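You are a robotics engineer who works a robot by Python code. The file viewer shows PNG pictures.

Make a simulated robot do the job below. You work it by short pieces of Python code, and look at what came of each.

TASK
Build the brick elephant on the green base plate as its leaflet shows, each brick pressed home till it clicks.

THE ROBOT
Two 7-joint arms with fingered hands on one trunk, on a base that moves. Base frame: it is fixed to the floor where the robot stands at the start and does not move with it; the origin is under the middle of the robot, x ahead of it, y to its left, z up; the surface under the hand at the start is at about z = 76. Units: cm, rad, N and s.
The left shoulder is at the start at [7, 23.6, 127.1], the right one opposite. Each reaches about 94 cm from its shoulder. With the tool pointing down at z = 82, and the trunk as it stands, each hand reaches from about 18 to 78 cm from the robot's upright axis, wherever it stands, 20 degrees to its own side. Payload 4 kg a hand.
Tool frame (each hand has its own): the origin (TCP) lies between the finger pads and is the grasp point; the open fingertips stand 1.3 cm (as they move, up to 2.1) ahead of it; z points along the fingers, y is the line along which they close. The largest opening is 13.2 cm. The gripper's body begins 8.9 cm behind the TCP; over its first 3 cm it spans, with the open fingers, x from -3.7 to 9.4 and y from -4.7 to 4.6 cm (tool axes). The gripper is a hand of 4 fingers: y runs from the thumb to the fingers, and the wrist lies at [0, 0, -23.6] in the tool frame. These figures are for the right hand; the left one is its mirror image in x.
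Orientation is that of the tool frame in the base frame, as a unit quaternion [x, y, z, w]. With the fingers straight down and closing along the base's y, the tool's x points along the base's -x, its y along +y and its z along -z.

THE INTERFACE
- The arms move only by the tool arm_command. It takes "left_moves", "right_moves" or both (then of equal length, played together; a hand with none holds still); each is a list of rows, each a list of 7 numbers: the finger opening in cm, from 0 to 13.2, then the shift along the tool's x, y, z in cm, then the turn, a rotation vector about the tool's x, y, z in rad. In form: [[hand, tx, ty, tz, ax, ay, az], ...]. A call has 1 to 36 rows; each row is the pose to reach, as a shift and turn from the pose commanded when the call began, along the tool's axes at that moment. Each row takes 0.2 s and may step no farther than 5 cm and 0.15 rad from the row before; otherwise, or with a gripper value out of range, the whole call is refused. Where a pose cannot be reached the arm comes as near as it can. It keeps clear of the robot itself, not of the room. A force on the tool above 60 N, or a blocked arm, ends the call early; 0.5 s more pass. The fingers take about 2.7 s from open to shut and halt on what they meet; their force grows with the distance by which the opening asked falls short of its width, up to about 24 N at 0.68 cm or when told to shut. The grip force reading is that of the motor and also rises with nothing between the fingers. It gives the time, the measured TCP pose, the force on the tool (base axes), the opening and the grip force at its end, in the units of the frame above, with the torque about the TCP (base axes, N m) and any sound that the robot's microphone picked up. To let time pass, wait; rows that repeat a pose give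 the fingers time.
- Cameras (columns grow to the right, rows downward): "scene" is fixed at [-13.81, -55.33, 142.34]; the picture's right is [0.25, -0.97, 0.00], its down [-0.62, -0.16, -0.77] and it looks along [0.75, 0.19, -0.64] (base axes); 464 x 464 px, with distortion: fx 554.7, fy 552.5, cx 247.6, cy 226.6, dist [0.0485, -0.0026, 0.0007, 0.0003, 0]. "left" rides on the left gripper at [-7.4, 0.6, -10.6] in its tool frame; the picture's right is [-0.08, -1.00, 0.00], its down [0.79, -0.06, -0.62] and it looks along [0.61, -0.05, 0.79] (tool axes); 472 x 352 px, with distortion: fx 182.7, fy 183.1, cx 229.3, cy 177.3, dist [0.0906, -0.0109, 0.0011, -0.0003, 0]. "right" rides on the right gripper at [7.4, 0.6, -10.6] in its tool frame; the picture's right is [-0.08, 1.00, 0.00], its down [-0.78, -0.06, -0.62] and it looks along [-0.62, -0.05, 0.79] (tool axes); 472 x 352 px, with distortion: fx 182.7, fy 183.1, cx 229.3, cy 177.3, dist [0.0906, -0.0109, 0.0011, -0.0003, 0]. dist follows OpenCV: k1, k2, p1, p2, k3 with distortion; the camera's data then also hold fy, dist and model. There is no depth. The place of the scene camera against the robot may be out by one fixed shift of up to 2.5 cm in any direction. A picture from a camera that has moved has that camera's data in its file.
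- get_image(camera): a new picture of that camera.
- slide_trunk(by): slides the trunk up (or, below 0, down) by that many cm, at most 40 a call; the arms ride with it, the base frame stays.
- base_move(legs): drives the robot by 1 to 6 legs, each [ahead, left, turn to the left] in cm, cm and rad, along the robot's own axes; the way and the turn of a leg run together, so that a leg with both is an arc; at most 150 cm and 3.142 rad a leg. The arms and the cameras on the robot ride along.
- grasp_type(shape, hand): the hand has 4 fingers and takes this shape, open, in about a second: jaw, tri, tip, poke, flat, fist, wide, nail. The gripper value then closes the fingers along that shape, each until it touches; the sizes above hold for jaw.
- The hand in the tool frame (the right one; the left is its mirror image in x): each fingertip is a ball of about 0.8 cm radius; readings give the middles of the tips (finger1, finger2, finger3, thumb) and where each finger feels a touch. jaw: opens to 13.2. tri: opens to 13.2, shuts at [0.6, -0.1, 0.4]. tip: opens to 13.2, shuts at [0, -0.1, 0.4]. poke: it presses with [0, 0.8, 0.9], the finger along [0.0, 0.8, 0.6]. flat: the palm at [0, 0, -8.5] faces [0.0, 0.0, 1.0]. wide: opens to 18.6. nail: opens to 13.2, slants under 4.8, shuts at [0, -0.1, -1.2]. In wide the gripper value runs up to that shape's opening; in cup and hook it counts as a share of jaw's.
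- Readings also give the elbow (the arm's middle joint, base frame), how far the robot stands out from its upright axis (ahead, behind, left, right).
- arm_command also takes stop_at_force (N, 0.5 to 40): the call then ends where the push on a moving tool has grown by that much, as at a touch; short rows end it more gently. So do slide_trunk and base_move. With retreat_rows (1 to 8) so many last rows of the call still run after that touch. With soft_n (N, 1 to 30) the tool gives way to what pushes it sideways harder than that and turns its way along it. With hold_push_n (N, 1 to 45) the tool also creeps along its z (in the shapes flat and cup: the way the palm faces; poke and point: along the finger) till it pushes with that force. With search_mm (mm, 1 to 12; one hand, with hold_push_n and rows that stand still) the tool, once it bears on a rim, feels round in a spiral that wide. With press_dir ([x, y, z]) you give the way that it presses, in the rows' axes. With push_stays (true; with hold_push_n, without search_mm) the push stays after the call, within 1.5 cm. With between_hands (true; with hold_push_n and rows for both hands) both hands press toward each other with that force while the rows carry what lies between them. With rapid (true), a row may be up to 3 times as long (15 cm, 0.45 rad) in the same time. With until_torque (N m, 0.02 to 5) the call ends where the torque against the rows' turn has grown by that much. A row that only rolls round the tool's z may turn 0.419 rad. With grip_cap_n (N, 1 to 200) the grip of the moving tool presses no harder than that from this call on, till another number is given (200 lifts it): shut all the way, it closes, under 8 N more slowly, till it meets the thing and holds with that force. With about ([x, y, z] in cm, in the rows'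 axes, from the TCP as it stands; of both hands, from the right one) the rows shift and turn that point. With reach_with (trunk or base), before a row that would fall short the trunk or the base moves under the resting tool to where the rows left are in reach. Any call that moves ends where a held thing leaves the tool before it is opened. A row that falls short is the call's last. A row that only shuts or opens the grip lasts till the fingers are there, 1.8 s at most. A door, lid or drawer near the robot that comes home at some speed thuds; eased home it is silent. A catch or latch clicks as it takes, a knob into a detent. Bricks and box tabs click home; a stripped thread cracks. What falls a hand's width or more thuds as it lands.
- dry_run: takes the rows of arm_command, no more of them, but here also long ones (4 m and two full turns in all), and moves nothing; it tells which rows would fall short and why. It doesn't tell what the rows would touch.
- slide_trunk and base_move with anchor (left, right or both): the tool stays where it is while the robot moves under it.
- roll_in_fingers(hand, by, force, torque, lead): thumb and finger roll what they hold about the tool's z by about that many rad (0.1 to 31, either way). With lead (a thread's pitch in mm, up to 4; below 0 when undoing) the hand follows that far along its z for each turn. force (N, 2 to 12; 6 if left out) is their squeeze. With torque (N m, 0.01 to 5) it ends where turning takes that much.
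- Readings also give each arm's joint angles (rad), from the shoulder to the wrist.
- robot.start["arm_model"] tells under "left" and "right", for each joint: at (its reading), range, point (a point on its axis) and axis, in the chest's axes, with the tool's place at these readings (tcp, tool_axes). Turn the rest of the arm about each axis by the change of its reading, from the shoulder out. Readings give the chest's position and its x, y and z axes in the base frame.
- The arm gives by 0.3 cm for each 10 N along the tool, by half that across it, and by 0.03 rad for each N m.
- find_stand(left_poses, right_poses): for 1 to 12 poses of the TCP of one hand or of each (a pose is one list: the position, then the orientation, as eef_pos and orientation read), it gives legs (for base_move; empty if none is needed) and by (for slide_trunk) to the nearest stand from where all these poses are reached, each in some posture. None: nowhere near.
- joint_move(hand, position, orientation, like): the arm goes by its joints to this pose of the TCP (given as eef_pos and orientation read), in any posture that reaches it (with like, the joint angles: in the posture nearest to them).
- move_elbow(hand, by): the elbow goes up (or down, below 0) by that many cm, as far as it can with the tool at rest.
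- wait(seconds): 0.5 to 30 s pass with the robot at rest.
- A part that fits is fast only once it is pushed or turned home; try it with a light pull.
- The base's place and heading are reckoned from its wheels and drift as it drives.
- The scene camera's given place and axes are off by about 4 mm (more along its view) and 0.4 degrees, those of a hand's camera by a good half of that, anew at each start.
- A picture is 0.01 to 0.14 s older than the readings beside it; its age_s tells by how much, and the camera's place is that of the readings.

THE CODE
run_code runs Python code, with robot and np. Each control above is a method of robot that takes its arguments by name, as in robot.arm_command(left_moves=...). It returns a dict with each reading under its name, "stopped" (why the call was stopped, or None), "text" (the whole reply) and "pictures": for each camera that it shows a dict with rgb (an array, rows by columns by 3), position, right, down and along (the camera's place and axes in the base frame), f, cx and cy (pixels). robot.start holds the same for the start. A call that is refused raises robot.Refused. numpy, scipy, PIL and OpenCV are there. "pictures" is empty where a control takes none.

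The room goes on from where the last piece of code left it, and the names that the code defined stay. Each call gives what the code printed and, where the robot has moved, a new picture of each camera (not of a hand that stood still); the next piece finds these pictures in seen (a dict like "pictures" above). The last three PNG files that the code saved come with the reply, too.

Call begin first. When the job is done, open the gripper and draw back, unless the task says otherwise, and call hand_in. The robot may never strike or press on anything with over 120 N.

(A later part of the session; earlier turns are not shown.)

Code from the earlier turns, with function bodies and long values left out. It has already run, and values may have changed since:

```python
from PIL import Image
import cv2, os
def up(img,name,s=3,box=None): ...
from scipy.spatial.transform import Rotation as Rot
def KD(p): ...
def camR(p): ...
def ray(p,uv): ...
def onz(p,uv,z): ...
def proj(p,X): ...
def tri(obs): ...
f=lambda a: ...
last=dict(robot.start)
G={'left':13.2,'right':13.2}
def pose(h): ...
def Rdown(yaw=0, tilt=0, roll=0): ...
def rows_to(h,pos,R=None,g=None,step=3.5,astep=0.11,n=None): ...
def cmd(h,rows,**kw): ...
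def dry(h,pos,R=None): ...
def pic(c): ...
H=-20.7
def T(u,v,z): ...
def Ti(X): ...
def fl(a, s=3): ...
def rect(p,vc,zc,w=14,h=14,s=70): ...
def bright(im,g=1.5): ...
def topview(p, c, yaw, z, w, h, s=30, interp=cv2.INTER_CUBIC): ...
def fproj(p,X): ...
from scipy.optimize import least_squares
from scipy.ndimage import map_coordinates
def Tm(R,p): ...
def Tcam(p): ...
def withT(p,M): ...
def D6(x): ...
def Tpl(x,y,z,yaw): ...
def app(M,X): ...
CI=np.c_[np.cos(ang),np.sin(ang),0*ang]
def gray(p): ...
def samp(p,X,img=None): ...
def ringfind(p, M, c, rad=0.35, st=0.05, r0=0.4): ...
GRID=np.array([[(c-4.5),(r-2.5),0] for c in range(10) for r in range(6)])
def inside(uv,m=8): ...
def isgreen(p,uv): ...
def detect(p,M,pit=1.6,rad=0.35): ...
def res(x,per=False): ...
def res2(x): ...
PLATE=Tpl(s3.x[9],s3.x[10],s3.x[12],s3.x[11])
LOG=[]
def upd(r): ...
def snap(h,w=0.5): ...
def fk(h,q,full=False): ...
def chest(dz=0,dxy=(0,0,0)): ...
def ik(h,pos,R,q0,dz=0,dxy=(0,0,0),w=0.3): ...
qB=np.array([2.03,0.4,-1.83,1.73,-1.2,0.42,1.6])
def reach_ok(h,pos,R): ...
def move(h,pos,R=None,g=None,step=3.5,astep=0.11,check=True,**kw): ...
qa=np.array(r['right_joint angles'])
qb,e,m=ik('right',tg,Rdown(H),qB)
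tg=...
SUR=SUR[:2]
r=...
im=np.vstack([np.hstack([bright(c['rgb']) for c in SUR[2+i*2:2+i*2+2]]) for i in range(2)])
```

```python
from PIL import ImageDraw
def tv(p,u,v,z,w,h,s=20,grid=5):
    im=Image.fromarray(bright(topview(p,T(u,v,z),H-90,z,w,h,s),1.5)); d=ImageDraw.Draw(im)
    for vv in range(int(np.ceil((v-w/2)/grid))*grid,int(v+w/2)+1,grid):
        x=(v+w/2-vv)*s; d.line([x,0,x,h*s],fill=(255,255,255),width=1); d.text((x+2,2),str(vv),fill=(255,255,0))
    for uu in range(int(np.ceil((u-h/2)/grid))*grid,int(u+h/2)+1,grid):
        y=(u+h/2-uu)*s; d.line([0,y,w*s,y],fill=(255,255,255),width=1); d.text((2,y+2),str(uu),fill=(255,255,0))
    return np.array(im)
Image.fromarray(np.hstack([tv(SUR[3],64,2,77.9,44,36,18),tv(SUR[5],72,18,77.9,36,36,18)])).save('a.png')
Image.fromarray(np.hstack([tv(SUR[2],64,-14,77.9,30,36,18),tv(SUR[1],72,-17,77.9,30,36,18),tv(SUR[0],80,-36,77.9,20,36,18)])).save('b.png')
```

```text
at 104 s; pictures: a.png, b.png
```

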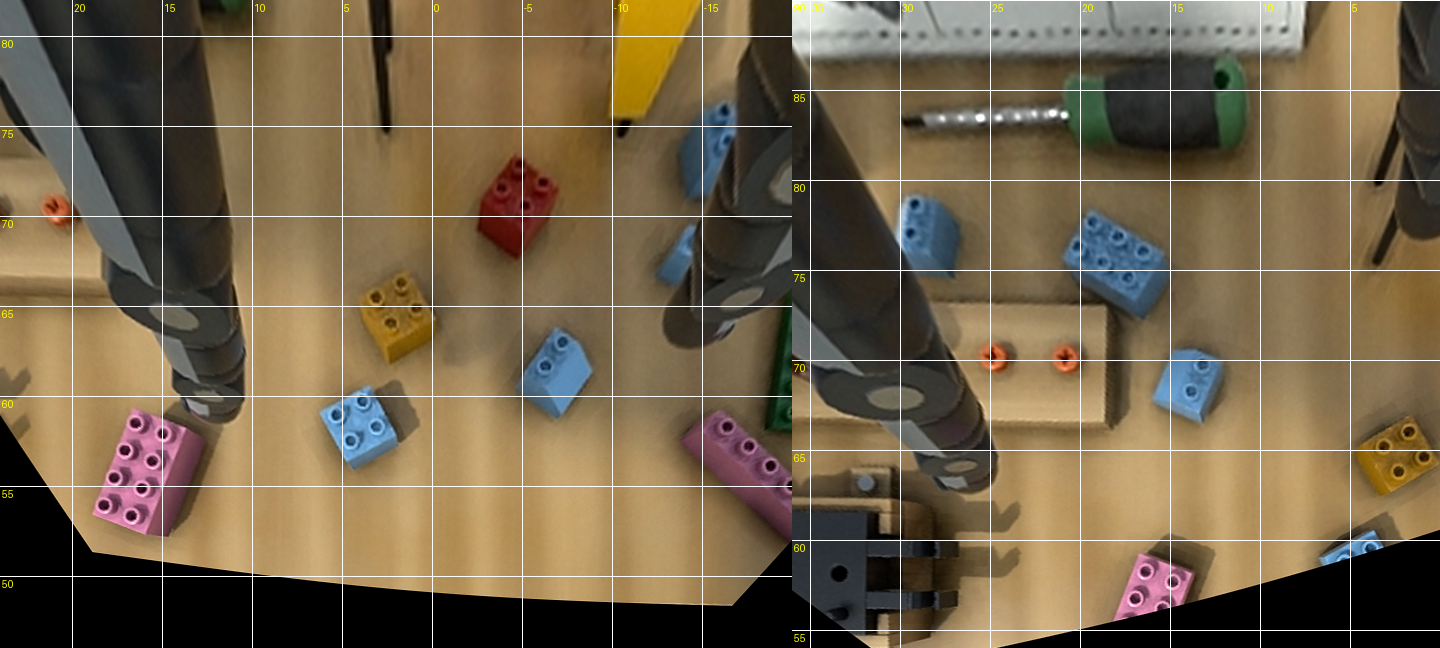

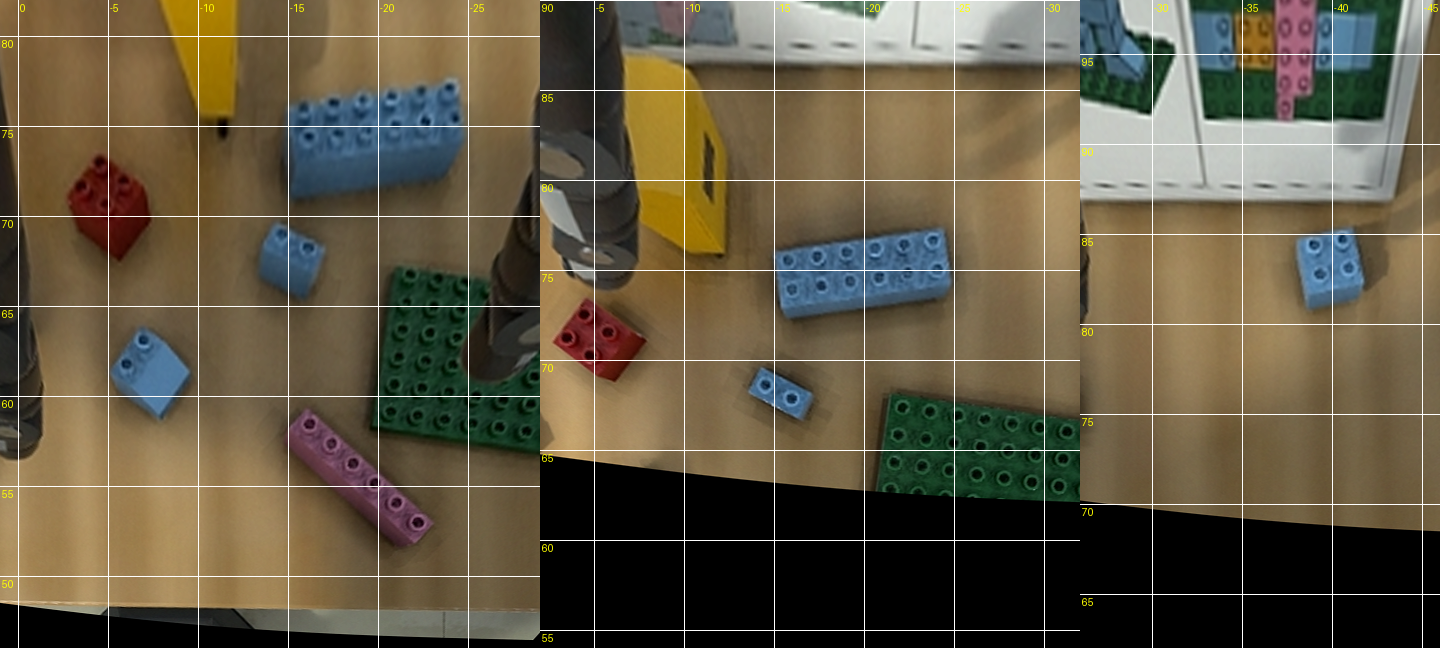

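```python
DIM=dict(hb=1.92,hs=0.45,gap=0.015,lip=0.45,sx=0.0)
def geom(kind,D=None):
    D=D or DIM; nx,ny,sl=kind; a=nx*0.8-D['gap'];b=ny*0.8-D['gap'];h=D['hb']
    if sl: prof=[(-a,0),(a,0),(a,D['lip']),(D['sx'],h),(-a,h)]
    else: prof=[(-a,0),(a,0),(a,h),(-a,h)]
    n=len(prof); V=np.array([[x,-b,z] for x,z in prof]+[[x,b,z] for x,z in prof])
    N=[]
    for i in range(n):
        dx,dz=np.subtract(prof[(i+1)%n],prof[i]); N.append(np.array([dz,0,-dx])/np.hypot(dx,dz))
    E=[]
    for i in range(n):
        j=(i+1)%n
        E+=[(i,j,N[i],np.array([0,-1.,0])),(n+i,n+j,N[i],np.array([0,1.,0])),(i,n+i,N[i],N[i-1])]
    st=np.array([[(i-(nx-1)/2)*1.6,(j-(ny-1)/2)*1.6,h+D['hs']] for i in range(1 if sl else nx) for j in range(ny)])
    return V,E,st
def lab(p):
    if 'lab' not in p:
        l=np.log(p['rgb'].astype(float)+12); m=l.mean(2); p['lab']=np.stack([m,1.5*(l[...,0]-m),1.5*(l[...,1]-m),1.5*(l[...,2]-m)],-1)
    return p['lab']
def fingermask(p,X):
    # True where the sight line to X passes a finger (capsule model from tip readings)
    if 'tool' not in p: return np.zeros(len(X),bool)
    o=np.array(p['position']); bad=np.zeros(len(X),bool); d=X-o; L=np.linalg.norm(d,axis=1); d=d/L[:,None]
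    for k,t in enumerate(p['tips']):
        sg=-1 if k==3 else 1
        kn=np.array([t[0],sg*max(5.0,abs(t[1])*0.5+3.7),-3.6]); base=np.array([t[0],sg*3.6,-9.5])
        pts=[(t+(kn-t)*s,0.9+0.5*s) for s in np.linspace(0,1,8)]+[(kn+(base-kn)*s,1.5) for s in np.linspace(0,1,6)]
        for c,r in pts:
            c=app(p['tool'],c)-o; tt=np.clip(d@c,0,L); bad|=np.linalg.norm(c-d*tt[:,None],axis=1)<r
    return bad
def edgeobs(p,M,kind,rng=3,sp=0.2,skipbottom=False):
    V,E,st=geom(kind); o=app(np.linalg.inv(M),p['position']); out=[]; L=lab(p)
    for ei,(i,j,n1,n2) in enumerate(E):
        if skipbottom and V[i,2]==0 and V[j,2]==0: continue
        vd=o-(V[i]+V[j])/2; vd/=np.linalg.norm(vd); c1,c2=n1@vd,n2@vd
        if max(c1,c2)<0.12: continue
        if abs(min(c1,c2))<0.10: continue
        ln=np.linalg.norm(V[j]-V[i]); k=int(ln/sp)
        if k<2: continue
        t=np.linspace(0.15/ln,1-0.15/ln,k); X=V[i]+t[:,None]*(V[j]-V[i])
        # hidden by studs?
        ok=np.ones(k,bool)
        for zz in np.linspace(DIM['hb'],DIM['hb']+DIM['hs'],4):
            lam=(zz-X[:,2])/(o[2]-X[:,2]); Y=X+lam[:,None]*(o-X)
            ok&=~((np.linalg.norm(Y[:,None,:2]-st[None,:,:2],axis=2).min(1)<0.6)&(lam>=0))
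        W=app(M,X); uv=fproj(p,W); tn=fproj(p,app(M,X+0.01*(V[j]-V[i])/ln))-uv; tn/=np.linalg.norm(tn,axis=1)[:,None]+1e-12; nr=np.c_[-tn[:,1],tn[:,0]]
        ok&=inside(uv,rng+2)&~fingermask(p,W)
        s=np.arange(-rng-0.75,rng+0.76,0.25)
        for a in np.where(ok)[0]:
            pr=0
            for w in (-1,0,1):
                q=uv[a]+s[:,None]*nr[a]+w*tn[a]; pr=pr+np.stack([map_coordinates(L[...,c],[q[:,1],q[:,0]],order=1) for c in range(4)],-1)/3
            g=np.linalg.norm(pr[6:]-pr[:-6],axis=1); ss=s[3:-3]; b=np.argmax(g*np.exp(-0.5*(ss/rng)**2))
            while 0<b<len(g)-1 and max(g[b-1],g[b+1])>g[b]: b=b-1 if g[b-1]>g[b+1] else b+1
            if b==0 or b==len(g)-1 or g[b]<0.08: continue
            off=ss[b]+0.25*0.5*(g[b-1]-g[b+1])/(g[b-1]-2*g[b]+g[b+1]-1e-9)
            out.append((i,j,t[a],uv[a]+off*nr[a],nr[a],min(g[b],0.4)/0.4))
    return out
def studobs(p,M,kind,rad=0.3):
    V,E,st=geom(kind); W=app(M,st); ok=inside(fproj(p,W),9)
    for c in CI[::6]: ok&=~fingermask(p,app(M,st+0.3*c))
    out=[]
    for i in np.where(ok)[0]:
        c,s=ringfind(p,M,st[i],rad)
        if s>0.12 and np.abs(c-st[i]).max()<rad+0.04: out.append((i,fproj(p,app(M,c))[0],s))
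    return out
def bres(p,M,kind,eo,so,D=None):
    V,E,st=geom(kind,D); r=[np.zeros(0)]
    if eo:
        X=np.array([V[i]+t*(V[j]-V[i]) for i,j,t,*_ in eo]); r.append(((fproj(p,app(M,X))-np.array([e[3] for e in eo]))*np.array([e[4] for e in eo])).sum(1)*np.array([e[5] for e in eo]))
    if so: r.append(3*(fproj(p,app(M,st[[a[0] for a in so]]))-np.array([a[1] for a in so])).ravel())
    return np.concatenate(r)
def fitb(ps,M,kind,sig=(9,9,1e-3,1e-4,1e-4,9),rngs=(5,3,1.5,1.5),rads=(0.5,0.3,0.15,0.15),skipbottom=False,verbose=False):
    M0=M.copy(); x=np.zeros(6); sig=np.array(sig,float)
    for rng,rad in zip(rngs,rads):
        M=M0@D6(x); ob=[(edgeobs(p,M,kind,rng,skipbottom=skipbottom),studobs(p,M,kind,rad)) for p in ps]
        fun=lambda y:np.r_[np.concatenate([bres(p,M0@D6(y),kind,*o) for p,o in zip(ps,ob)])/0.3,y/sig]
        s=least_squares(fun,x,loss='cauchy',f_scale=rng/1.5,x_scale=np.minimum(sig,[1,1,1,.3,.3,.3])); x=s.x
    info=dict(n=[(len(a),len(b)) for a,b in ob],med=np.median(np.abs(s.fun[:-6]))*0.3,ob=ob)
    if verbose: print(info['n'],round(info['med'],2))
    return M0@D6(x),info
def overlay(p,items,s=6,half=50,c=None,g=1.5):
    if c is None: c=fproj(p,app(items[0][0],[0,0,1.]))[0]
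    x0,y0=int(c[0]-half),int(c[1]-half)
    im=np.array(Image.fromarray(bright(p['rgb'],g)).crop((x0,y0,x0+2*half,y0+2*half)).resize((2*half*s,2*half*s),Image.BICUBIC))
    def P_(X): return np.round(((fproj(p,X)-[x0,y0]+0.5)*s-0.5)*16).astype(np.int32)
    for M,kind,*col in items:
        col=col[0] if col else (255,255,0)
        V,E,st=geom(kind); o=app(np.linalg.inv(M),p['position'])
        for i,j,n1,n2 in E:
            vd=o-(V[i]+V[j])/2
            if max(n1@vd,n2@vd)>0: cv2.polylines(im,[P_(app(M,V[i]+np.linspace(0,1,6)[:,None]*(V[j]-V[i])))],False,col,1,cv2.LINE_AA,4)
        for q in st: cv2.polylines(im,[P_(app(M,q+0.4*CI))],True,col,1,cv2.LINE_AA,4)
    return im
ZT=76.0
B0={'pink24':((4,2,0),55.9,16.2,-21),'b22a':((2,2,0),58.5,4.1,27),'yel':((2,2,0),64.8,2.0,28),'red':((2,2,0),70.9,-4.6,56),'slA':((2,2,1),61.8,-7.15,-125),
'b12':((2,1,0),68.25,-15.2,-116),'b26':((6,2,0),74.7,-20.1,-82),'pink16':((6,1,0),55.5,-19.1,-132.5),'b22r':((2,2,0),83.4,-39.9,11),'slB':((2,2,1),69.0,14.25,67),'b23':((3,2,0),75.8,18.2,-120),'slC':((2,2,1),77.5,29.7,84)}
KIND={k:v[0] for k,v in B0.items()}
BM={k:Tpl(*T(v[1],v[2],ZT),H+v[3]) for k,v in B0.items()}
VW={'pink24':[3,4],'b22a':[3,4],'yel':[3,4,5],'red':[1,3,5],'slA':[2,3],'b12':[1,2],'b26':[0,1],'pink16':[2],'b22r':[0],'slB':[4,5],'b23':[4,5],'slC':[5]}
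def show(M): 
    q=Ti(M[:3,3]); e=Rot.from_matrix(M[:3,:3]).as_euler('ZYX',degrees=True); return np.r_[q,(e[0]-H+180)%360-180,e[1],e[2]]
INF={};ims=[]
for k in BM:
    BM[k],INF[k]=fitb([SUR[i] for i in VW[k]],BM[k],KIND[k],sig=(9,9,0.2,1e-4,1e-4,9)); print(k,show(BM[k]),INF[k]['n'],round(INF[k]['med'],2))
    ims.append(overlay(SUR[VW[k][0]],[(BM[k],KIND[k])],s=5,half=40))
Image.fromarray(np.vstack([np.hstack(ims[i*4:i*4+4]) for i in range(3)])).save('a.png')
```

```text
pink24 [ 55.84  16.38  75.82 -20.9    0.     0.  ] [(97, 8), (117, 8)] 0.12
b22a [58.48  4.2  75.87 28.68 -0.    0.  ] [(39, 4), (74, 4)] 0.12
yel [65.    2.03 75.73 31.73 -0.   -0.  ] [(89, 4), (92, 4), (33, 4)] 0.34
red [71.33 -4.81 75.78 53.12  0.   -0.  ] [(61, 4), (103, 2), (83, 4)] 0.37
slA [  61.68   -7.29   76.03 -124.7     0.      0.  ] [(108, 2), (56, 2)] 0.23
b12 [  68.16  -15.33   76.06 -117.32    0.      0.  ] [(15, 2), (66, 2)] 0.14
b26 [ 75.19 -19.9   76.05 -82.37  -0.     0.  ] [(184, 11), (174, 12)] 0.29
pink16 [  55.62  -19.13   75.83 -132.2     0.      0.  ] [(155, 6)] 0.14
b22r [ 83.41 -39.9   76.15  11.63  -0.     0.  ] [(77, 4)] 0.12
slB [69.07 14.2  76.17 67.56 -0.   -0.  ] [(114, 2), (106, 2)] 0.21
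b23 [  75.75   18.14   76.12 -121.49    0.      0.  ] [(114, 6), (121, 6)] 0.16
slC [77.84 29.97 75.67 81.81 -0.   -0.  ] [(73, 2)] 0.09
at 104 s; pictures: a.png
```

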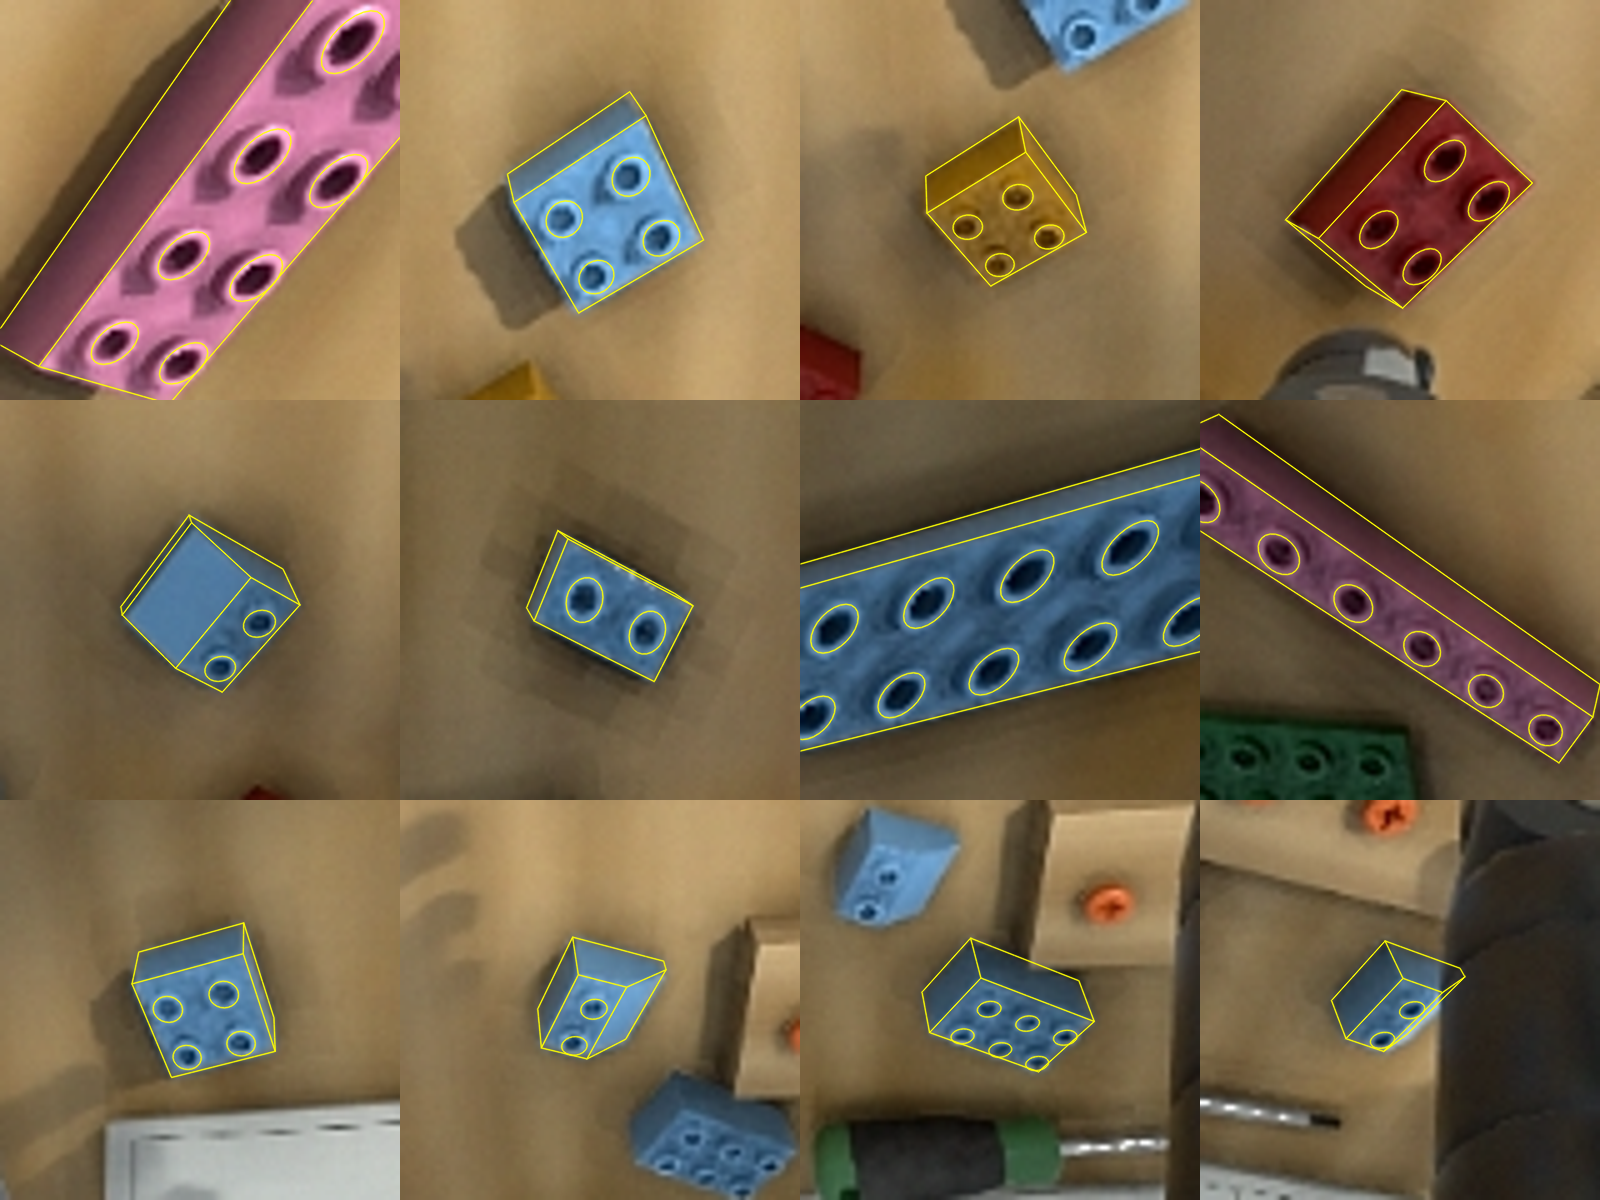

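```python
h='right'
def shape(h,s):
    r=upd(robot.grasp_type(shape=s,hand=h)); G[h]=13.2; return r
def grip(h,g,n=3,**kw): return cmd(h,[[g,0,0,0,0,0,0]]*n,**kw)
def psiof(M): return show(M)[3]
def tool_for(Mb,k,hz=1.4,dx=0,dy=0,tipz=0.45):
    # tool pose gripping brick pose Mb; k: tool x = brick x turned by k*90 deg
    yaw=np.degrees(np.arctan2(Mb[1,0],Mb[0,0]))+90*k
    return Tm(Rdown(yaw-180),app(Mb,[dx,dy,hz+tipz]))
def goto(h,M,dz=0,**kw): return move(h,M[:3,3]+[0,0,dz],Rot.from_matrix(M[:3,:3]),**kw)
def tpsi(M): return (np.degrees(np.arctan2(M[1,0],M[0,0]))-180-H+110)%360-110
r=move(h,T(58,4,90),Rdown(H+60))
shape(h,'tip'); grip(h,5.6)
name='b22a'; k=3
Mt=tool_for(BM[name],k); print(tpsi(Mt))
r=goto(h,Mt,4.5)
p=snap(h); BM[name],inf=fitb([p],BM[name],KIND[name],sig=(9,9,0.1,1e-4,1e-4,9),verbose=True); print(show(BM[name]),p['tips'])
Image.fromarray(overlay(p,[(BM[name],KIND[name])],s=5,half=90)).save('a.png')
```

```text
118.68075486699365
[(63, 4)] 0.05
[58.47  4.24 75.92 28.61 -0.    0.  ] [[ 2.26 10.27 -1.25]
 [ 0.08  3.68  0.52]
 [-2.32 10.26 -1.17]
 [-0.04 -3.77  0.41]]
at 113 s; pictures: scene, right, a.png
```

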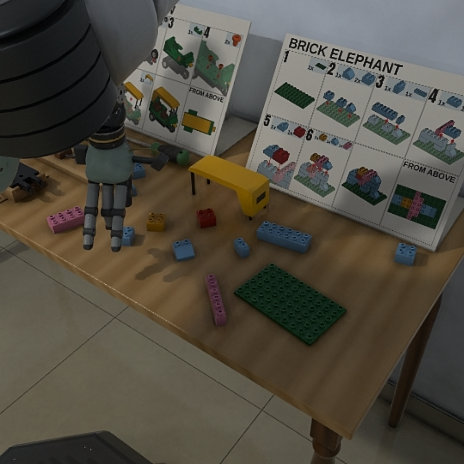

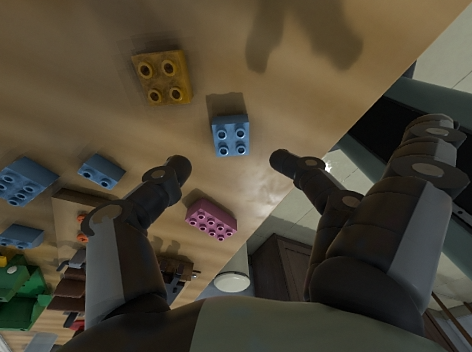

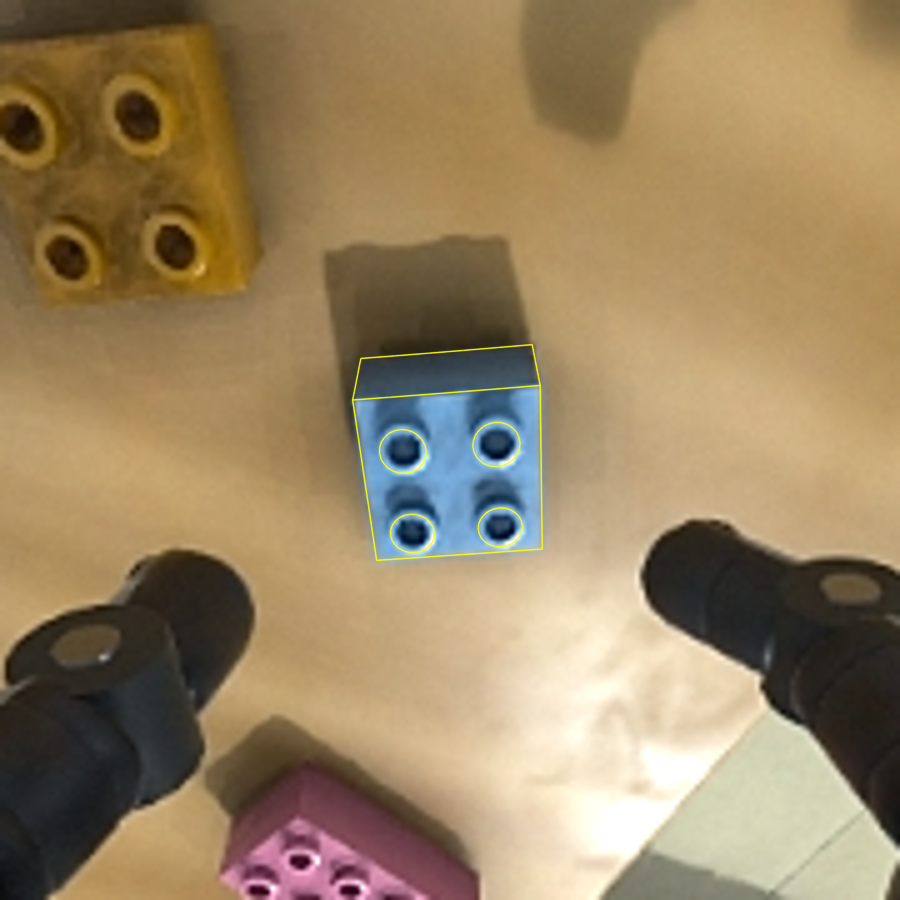

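```python
inv=np.linalg.inv
def rel(h,D,g=None,step=1.0,hold=0,**kw):
    d=D[:3,3];rv=Rot.from_matrix(D[:3,:3]).as_rotvec(); g=G[h] if g is None else g
    n=int(max(1,np.ceil(np.linalg.norm(d)/step),np.ceil(np.linalg.norm(rv)/0.08)))
    rows=[[g,*(d*i/n),*(rv*i/n)] for i in range(1,n+1)]; rows+=[rows[-1]]*hold
    return cmd(h,rows,**kw)
def up_(M,dz): M=M.copy();M[2,3]+=dz;return M
def d6(M): return np.r_[M[:3,3],Rot.from_matrix(M[:3,:3]).as_rotvec(degrees=True)]
Mt=tool_for(BM[name],k)
r=rel(h,inv(p['tool'])@Mt,stop_at_force=3)
p=snap(h); M,inf=fitb([p],BM[name],KIND[name],sig=(9,9,0.1,1e-4,1e-4,9),verbose=True); print(show(M)); print(d6(inv(p['tool'])@tool_for(M,k)),last['right_mean force'])
Image.fromarray(overlay(p,[(M,KIND[name])],s=5,half=90)).save('a.png')
```

```text
[(59, 4)] 0.11
[58.52  4.22 76.02 28.59 -0.    0.  ]
[ 0.04 -0.08  0.07  0.11 -0.09  0.16] [-0.11, 0.34, -0.07]
at 116 s; pictures: scene, right, a.png
```

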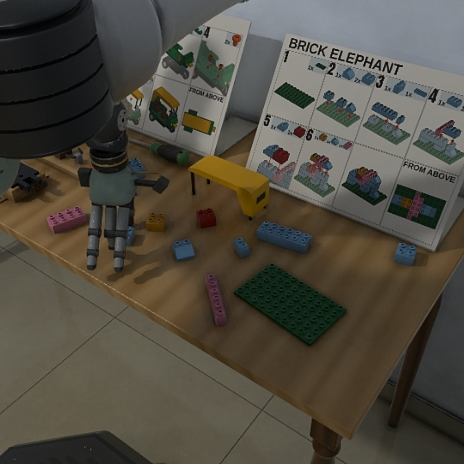

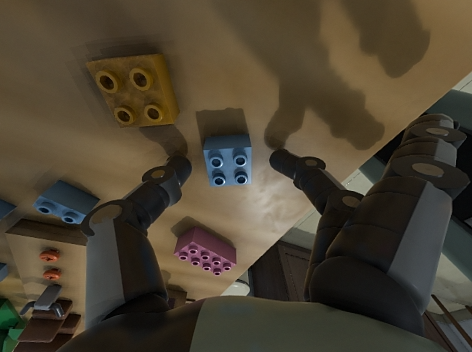

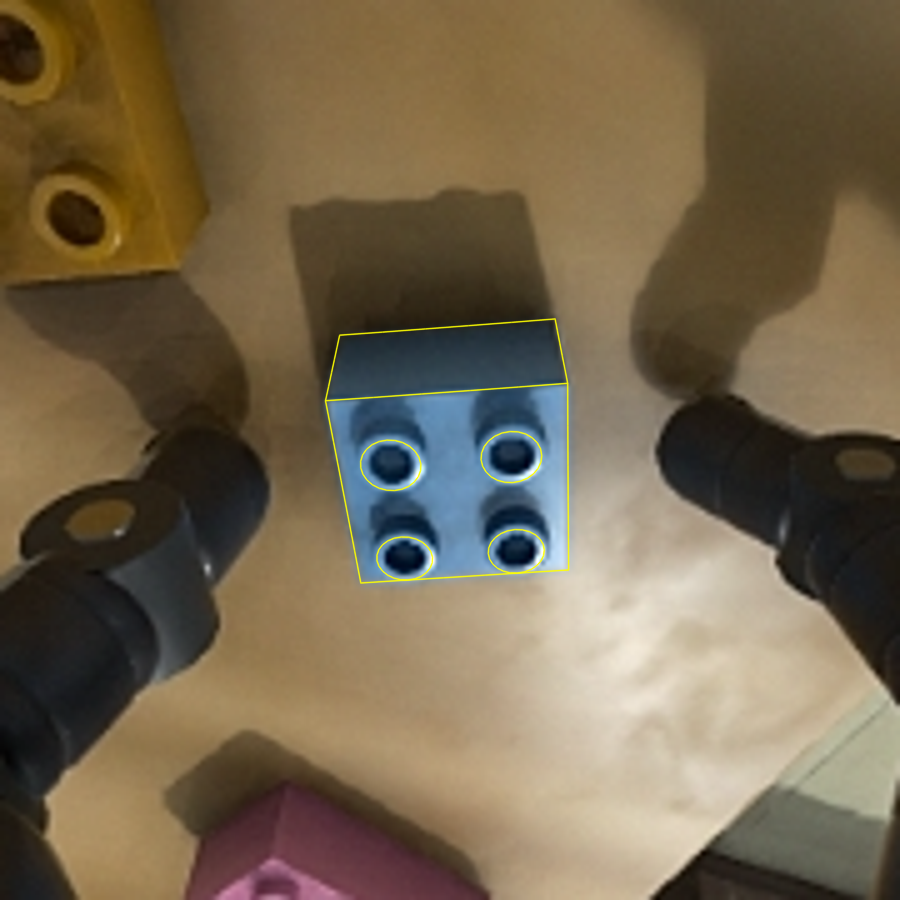

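```python
r=rel(h,inv(p['tool'])@tool_for(M,k))
r=grip(h,3.8,2); r=grip(h,0,4); print(r['text'])
r=rel(h,D6([0,0,-3,0,0,0]))
p=snap(h)
def gnom(k,hz=1.4,dx=0,dy=0): return inv(tool_for(np.eye(4),k,hz,dx,dy))   # brick in tool
GB=gnom(k)
M,inf=fitb([p],p['tool']@GB,KIND[name],sig=(.5,.5,.5,.2,.2,.2),verbose=True); print(d6(inv(GB)@inv(p['tool'])@M)); print(p['tips'],last['right_gripper_force'],last['right_finger_gap'])
Image.fromarray(overlay(p,[(M,KIND[name])],s=8,half=55)).save('a.png')
```

```text
>> right_touch: [-, [0.01, 1.49, 0.39], -, [0.05, -1.69, 0.3]]
time: 119.9
left_eef_pos: [74.02, 20.11, 97.9]
left_orientation: [0.181, 0.983, 0.0, -0.001]
left_contact_force: [0.6, -0.4, -0.5]
left_mean force: [-0.06, 0.24, 0.0]
left_moment: [0.04, 0.03, 0.01]
left_finger_gap: 13.17
left_gripper_force: 0.1
left_shape: jaw
left_fingertips: [[-2.33, 7.37, 0.54], [0.02, 7.45, 0.49], [2.32, 7.42, 0.53], [0.03, -7.66, 0.32]]
left_joint angles: [2.527, 1.365, -2.552, 2.063, -1.461, 0.129, -2.525]
left_elbow: [54.42, 40.66, 132.11]
right_eef_pos: [56.1, -16.72, 77.6]
right_orientation: [0.756, -0.655, 0.0, 0.002]
right_contact_force: [-0.4, -0.2, 0.6]
right_mean force: [-0.05, 0.22, 0.04]
right_moment: [0.01, 0.0, -0.01]
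right_finger_gap: 2.82
right_gripper_force: 24.1
right_shape: tip
right_fingertips: [[2.25, 8.21, 0.27], [0.0, 2.04, 0.43], [-2.34, 8.22, 0.14], [-0.01, -2.28, 0.38]]
right_touch: [-, [0.01, 1.49, 0.39], -, [0.05, -1.69, 0.3]]
right_joint angles: [1.62, -0.099, -2.217, 1.805, -0.925, -0.096, -0.218]
right_elbow: [53.08, -38.92, 126.08]
right joints allow a turn about the tool's z of: [3.491, -2.967]
trunk travel left (down, up): [-74.9, 19.1]
robot x, y, heading: [20.54, -7.95, -0.362]
stands out: [49.9, 28.8, 65.2, 29.7]
chest position: [21.23, -7.79, 126.59]
chest axes: [[0.9346, -0.3557, -0.003], [0.3557, 0.9346, -0.0021], [0.0035, 0.0009, 1.0]]
   >> right_touch: [-, [0.05, 1.5, 0.39], -, [-0.02, -1.71, 0.28]]
   >> right_touch: [-, [-0.05, 1.47, 0.46], -, [-0.01, -1.65, 0.29]]
[(54, 4)] 0.07
[0.07 0.1  0.09 0.57 0.22 0.  ]
[[ 2.26  7.79  0.41]
 [ 0.    2.04  0.43]
 [-2.23  8.07  0.3 ]
 [-0.01 -2.28  0.38]] 23.8 2.82
at 122 s; pictures: scene, right, a.png
```

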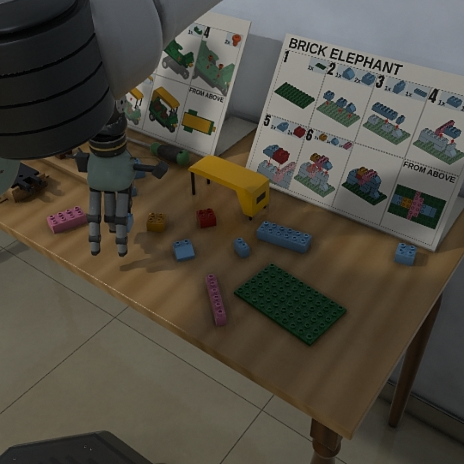

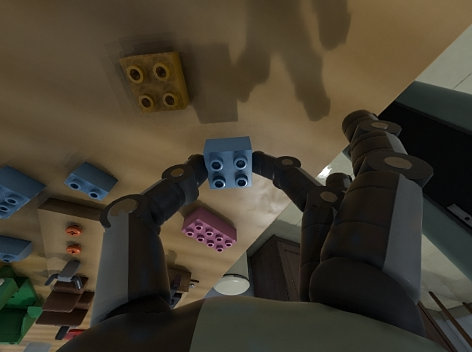

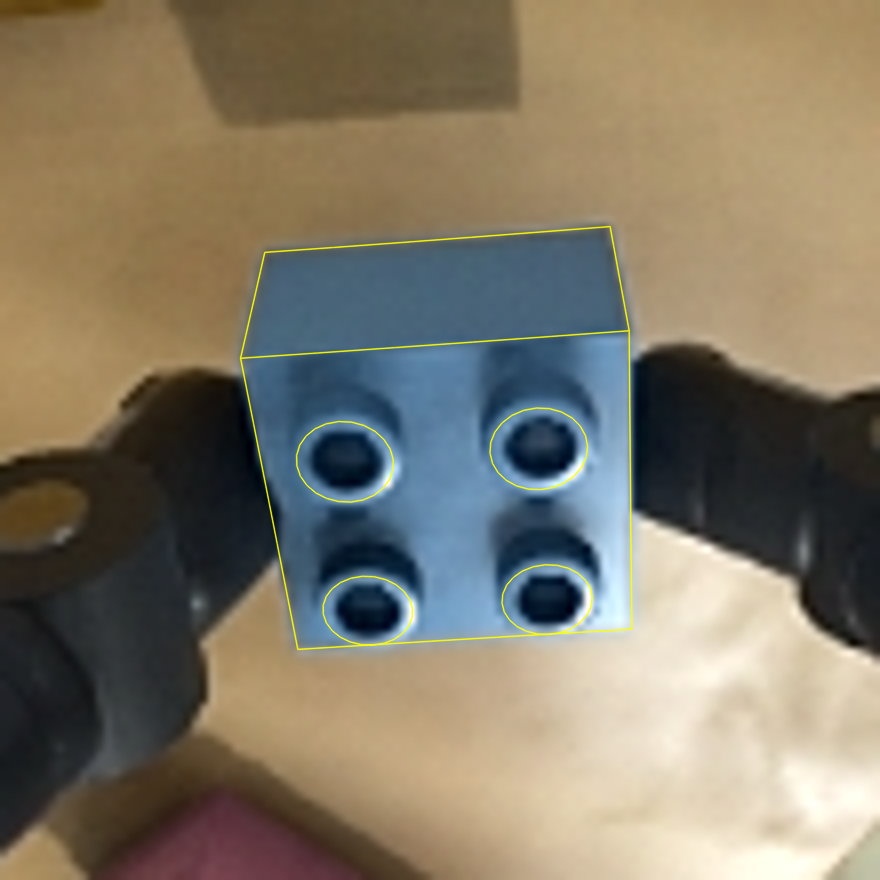

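```python
def upd(r):
    for k_,v in r.items(): last[k_]=v
    LOG.append(r.get('text',''))
    for l in r.get('text','').split('\n'):
        if not l.startswith(('time','left_','right_','trunk travel','robot x','stands out','chest','right joints','left joints')) and l.strip(): print('   >>',l)
    return r
for i in range(3):
    r=upd(robot.wait(seconds=1.5)); print(r['right_fingertips'],r['right_gripper_force'],r['right_finger_gap'])
r=grip(h,2.0,5); print(r['right_fingertips'],r['right_gripper_force'],r['right_finger_gap'])
r=upd(robot.wait(seconds=1.5)); print(r['right_fingertips'],r['right_gripper_force'],r['right_finger_gap'])
```

```text
[[2.26, 7.79, 0.41], [0.0, 2.04, 0.43], [-2.23, 8.07, 0.3], [-0.01, -2.28, 0.38]] 23.8 2.82
[[2.26, 7.79, 0.41], [0.0, 2.04, 0.43], [-2.23, 8.07, 0.3], [-0.01, -2.28, 0.38]] 23.8 2.82
[[2.26, 7.79, 0.41], [0.0, 2.04, 0.43], [-2.23, 8.07, 0.3], [-0.01, -2.28, 0.38]] 24.3 2.82
[[2.26, 7.79, 0.41], [0.0, 2.04, 0.43], [-2.23, 8.07, 0.3], [-0.01, -2.28, 0.38]] 24.2 2.82
[[2.26, 7.79, 0.41], [0.0, 2.04, 0.43], [-2.23, 8.07, 0.3], [-0.01, -2.28, 0.38]] 24.0 2.82
at 129 s; pictures: scene
```

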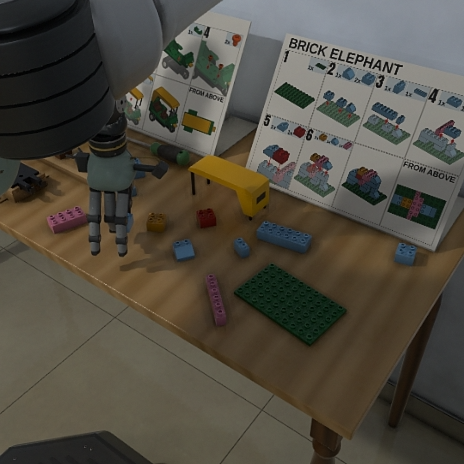

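```python
def isgreen(p,uv):
    x,y=int(round(uv[0])),int(round(uv[1])); b=p['rgb'][max(y-5,0):y+6,max(x-5,0):x+6].astype(float)
    return ((b[...,1]>1.25*b[...,0])&(b[...,1]>1.05*b[...,2])).mean()>0.9
def fitplate(p,M,rads=(0.6,0.15),verbose=True):
    M0=M.copy(); x=np.zeros(6); sig=np.array([5,5,0.15,0.004,0.004,1])
    for rad in rads:
        o=[a for a in detect(p,M0@D6(x),rad=rad) if a[2]>0.2]
        idx=[a[0] for a in o]; uv=np.array([a[1] for a in o])
        if len(o)<6: raise RuntimeError('plate not found')
        s=least_squares(lambda y:np.r_[(fproj(p,app(M0@D6(y),GRID[idx]*1.6))-uv).ravel()/0.2,y/sig],x,loss='cauchy',f_scale=2+rad*5,x_scale=np.minimum(sig,0.1)); x=s.x
    med=np.median(np.abs(s.fun[:-6]))*0.2
    if verbose: print('plate',len(o),round(med,2),d6(D6(x)))
    return M0@D6(x)
def slot(Mp,col,row,layer,yaw=0): return Mp@Tpl((col-4.5)*1.6,(row-2.5)*1.6,-0.45+layer*1.92,yaw)
def plate_overlay(im,p,Mp,x0,y0,s):
    for q in GRID*1.6:
        cv2.polylines(im,[np.round(((fproj(p,app(Mp,q+0.4*CI))-[x0,y0]+0.5)*s-0.5)*16).astype(np.int32)],True,(255,255,255),1,cv2.LINE_AA,4)
def view(p,items,Mp=None,s=5,half=100,c=(229,150),fn='a.png'):
    im=overlay(p,items,s=s,half=half,c=c)
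    if Mp is not None: plate_overlay(im,p,Mp,int(c[0]-half),int(c[1]-half),s)
    Image.fromarray(im).save(fn)
GB=inv(p['tool'])@M
SL=(0.5,2.5,0,180)
Mt=slot(PLATE,*SL)@inv(GB); print(tpsi(Mt),Ti(Mt[:3,3]))
for yw in (0,90,270): print(yw,tpsi(slot(PLATE,0.5,2.5,0,yw)@inv(GB)))
```

```text
171.67019958037787 [ 63.44 -22.54  78.28]
0 -8.329800419622089
90 81.67019958037787
270 -98.3298004196221
at 129 s; pictures: none, as the robot has not moved
```

```python
c=pose(h)[0]; r=move(h,[c[0],c[1],86])
r=move(h,[*Mt[:2,3],86],Rot.from_matrix(Mt[:3,:3]))
r=goto(h,Mt,4)
p=snap(h); PLATE=fitplate(p,PLATE)
M,inf=fitb([p],p['tool']@GB,KIND[name],sig=(.3,.3,.3,.05,.05,.1),verbose=True); print('moved in hand',d6(inv(GB)@inv(p['tool'])@M))
print('to go',d6(inv(slot(PLATE,*SL))@M))
view(p,[(M,KIND[name]),(slot(PLATE,*SL),KIND[name],(255,0,0))],PLATE,s=4,half=140,c=(260,150))
```

```text
plate 35 0.02 [ 0.03 -0.   -0.02 -0.02 -0.09  0.14]
[(75, 4)] 0.1
moved in hand [-0.03 -0.13  0.17 -0.71 -2.03 -0.38]
to go [ 0.01 -0.32  4.07 -0.85 -2.43 -0.34]
at 133 s; pictures: scene, right, a.png
```

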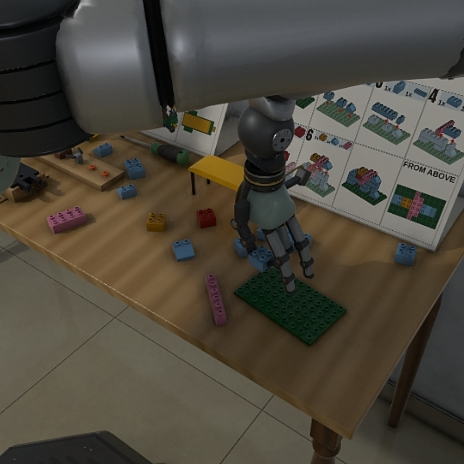

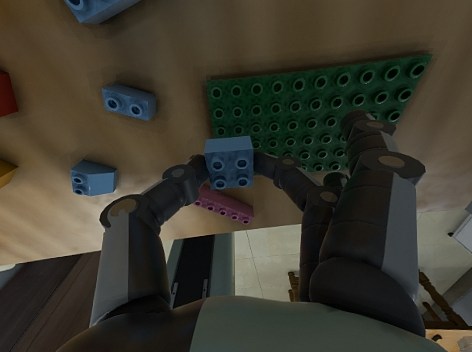

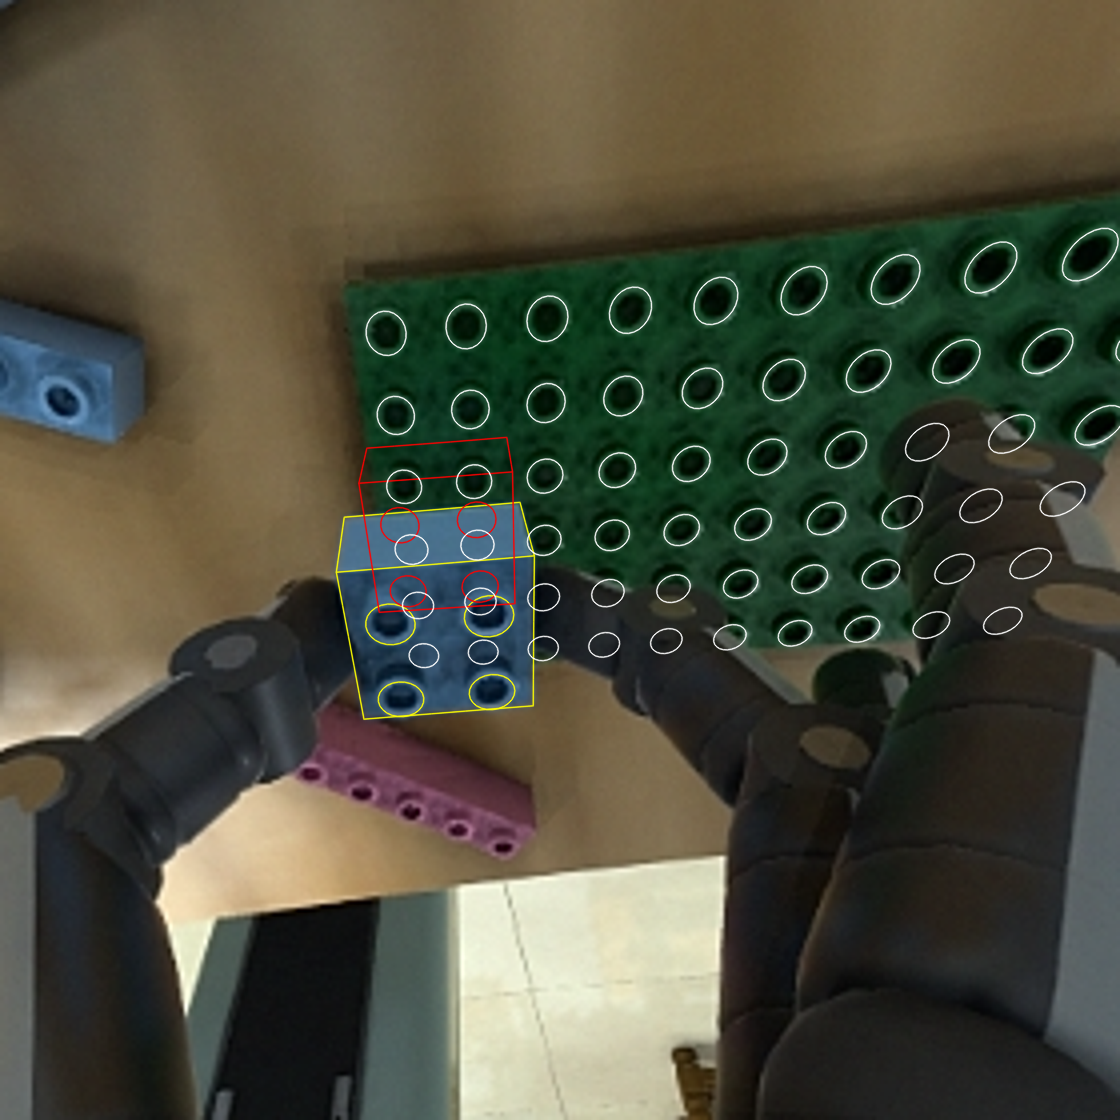

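```python
SN=[p]
_snap=snap
def snap(h,w=0.5):
    q=_snap(h,w); SN.append(q); return q
GAM=1.0
def lab(p):
    key=('lab',GAM)
    if key not in p:
        l=(p['rgb'].astype(float)/80)**GAM/GAM; m=l.mean(2); p[key]=np.stack([m,1.5*(l[...,0]-m),1.5*(l[...,1]-m),1.5*(l[...,2]-m)],-1)
    return p[key]
for GAM in (1.0,1.5,2.2):
    print('gam',GAM)
    M,inf=fitb([p],p['tool']@GB,KIND[name],sig=(.3,.3,.3,.05,.05,.1)); print(' hand',d6(inv(gnom(k))@inv(p['tool'])@M),inf['med'])
    # free dims on the big bricks
    for nm,vs in (('pink24',[3,4]),('b26',[0]),('pink16',[2]),('b22a',[3,4]),('slA',[2,3])):
      for vi in vs:
        Mb=Tpl(*T(B0[nm][1],B0[nm][2],ZT),H+B0[nm][3]) if nm=='b22a' else BM[nm]
        Mb,inf=fitb([SUR[vi]],Mb,KIND[nm],sig=(9,9,.3,1e-4,1e-4,9))
        def fn(y):
            D=dict(DIM,hb=y[4],hs=y[5],gap=y[6],lip=y[7],sx=y[8]); return np.r_[bres(SUR[vi],Mb@D6([y[0],y[1],y[2],0,0,y[3]]),KIND[nm],*inf['ob'][0],D),(y[7]-.45),y[8]]
        t=least_squares(fn,[0,0,0,0,1.92,.45,.015,.45,0],loss='cauchy',f_scale=0.2)
        print('  ',nm,round(Mb[2,3],2),round(inf['med'],3),np.round(t.x[[2,4,5,6,7,8]],3).tolist())
```

```text
gam 1.0
 hand [ 0.04  0.01  0.19  0.04 -1.52 -0.22] 0.06949578891546887
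   pink24 75.9 0.145 [0.081, 1.87, 0.419, 0.016, 0.45, 0.0]
   pink24 75.84 0.078 [0.155, 1.831, 0.438, 0.021, 0.45, 0.0]
   b26 75.88 0.112 [0.184, 1.829, 0.443, 0.019, 0.45, 0.0]
   pink16 75.83 0.094 [0.179, 1.757, 0.449, 0.015, 0.45, 0.0]
   b22a 75.81 0.13 [0.373, 1.799, 0.423, 0.025, 0.45, 0.0]
   b22a 75.91 0.147 [0.09, 1.781, 0.481, 0.001, 0.45, 0.0]
   slA 75.53 0.104 [0.71, 1.757, 0.433, 0.033, 0.51, -0.05]
   slA 75.91 0.104 [0.215, 1.876, 0.422, 0.034, 0.631, -0.047]
gam 1.5
 hand [ 0.04  0.04  0.15  0.15 -1.35 -0.07] 0.05586279665381673
   pink24 75.9 0.133 [0.157, 1.855, 0.426, 0.028, 0.45, 0.0]
   pink24 75.81 0.104 [0.213, 1.804, 0.447, 0.027, 0.45, 0.0]
   b26 75.87 0.139 [0.235, 1.775, 0.449, 0.023, 0.45, 0.0]
   pink16 75.85 0.076 [0.218, 1.732, 0.448, 0.022, 0.45, 0.0]
   b22a 75.74 0.097 [0.38, 1.811, 0.427, 0.03, 0.45, 0.0]
   b22a 75.75 0.152 [0.279, 1.748, 0.481, 0.014, 0.45, 0.0]
   slA 75.43 0.098 [0.908, 1.689, 0.442, 0.046, 0.452, -0.039]
   slA 75.83 0.136 [0.369, 1.861, 0.427, 0.05, 0.624, -0.048]
gam 2.2
 hand [ 0.05  0.07  0.11  0.27 -1.53 -0.18] 0.07682602993242478
   pink24 75.89 0.127 [0.15, 1.867, 0.424, 0.031, 0.45, 0.0]
   pink24 75.79 0.12 [0.231, 1.78, 0.456, 0.03, 0.45, 0.0]
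   b26 75.87 0.148 [0.317, 1.68, 0.459, 0.027, 0.45, 0.0]
   pink16 75.85 0.063 [0.2, 1.729, 0.453, 0.025, 0.45, 0.0]
   b22a 75.66 0.068 [0.455, 1.827, 0.446, 0.043, 0.45, 0.0]
   b22a 75.54 0.137 [0.685, 1.682, 0.504, 0.037, 0.45, 0.0]
   slA 75.25 0.102 [1.309, 1.243, 0.465, 0.042, 0.007, -0.037]
   slA 75.71 0.146 [0.388, 1.854, 0.432, 0.054, 0.614, -0.05]
at 133 s; pictures: none, as the robot has not moved
```

```python
GAM=1.3
def flat(M):
    return Tpl(*M[:3,3],np.degrees(np.arctan2(M[1,0],M[0,0])))
def measure(h,sig=(.1,.1,.06,.01,.01,.05),w=0.5,rads=(0.5,0.15)):
    global PLATE
    p=snap(h,w); Mp=fitplate(p,PLATE,rads=rads); PLATE=flat(Mp)
    M,inf=fitb([p],p['tool']@GB,KIND[name],sig=sig,rngs=(3,1.5,1.5),rads=(.3,.15,.15))
    print(' in hand',d6(inv(GB)@inv(p['tool'])@M),inf['n'],round(inf['med'],2)); print(' off slot',d6(inv(slot(Mp,*SL))@M),'F',last.get(h+'_mean force'))
    return p,Mp,M
def align(h,dz,it=3,tol=0.035):
    for i in range(it+1):
        p,Mp,M=measure(h); S_=slot(Mp,*SL); e=d6(inv(S_)@M)
        if (np.hypot(e[0],e[1])<tol and abs(e[2]-dz)<0.15 and abs(e[5])<0.4) or i==it: break
        rel(h,inv(p['tool'])@up_(S_,dz)@inv(M)@p['tool'],stop_at_force=4)
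    return p,Mp,M
GB=gnom(k)@D6([0.05,0.06,0.1,0,0,0])
p,Mp,M=align(h,0.85)
view(p,[(M,KIND[name])],Mp,s=6,half=80,c=(240,150))
```

```text
plate 36 0.01 [-0.    0.    0.01  0.01  0.   -0.  ]
 in hand [-0.01 -0.03  0.06  0.07 -1.43 -0.17] [(73, 4)] 0.07
 off slot [ 0.01 -0.26  3.97 -0.64 -2.05 -0.13] F [0.03, -0.35, 0.27]
plate 29 0.02 [ 0.13 -0.05 -0.02 -0.03 -0.03 -0.1 ]
 in hand [-0.01 -0.02  0.06  0.18 -1.36 -0.09] [(73, 4)] 0.06
 off slot [ 0.    0.05  0.82  0.24  0.24 -0.03] F [0.05, -0.32, -0.16]
plate 27 0.03 [-0.11  0.    0.04 -0.08 -0.08 -0.01]
 in hand [-0.01 -0.02  0.05  0.2  -1.38 -0.06] [(72, 4)] 0.07
 off slot [-0.04 -0.04  0.9  -0.07 -0.15 -0.02] F [-0.11, 0.15, 0.04]
plate 28 0.02 [-0.03  0.01 -0.06 -0.04 -0.09  0.03]
 in hand [-0.01 -0.02  0.05  0.14 -1.32 -0.08] [(73, 4)] 0.07
 off slot [ 0.04  0.02  0.85 -0.14 -0.1  -0.05] F [-0.06, -0.28, 0.1]
at 138 s; pictures: scene, right, a.png
```

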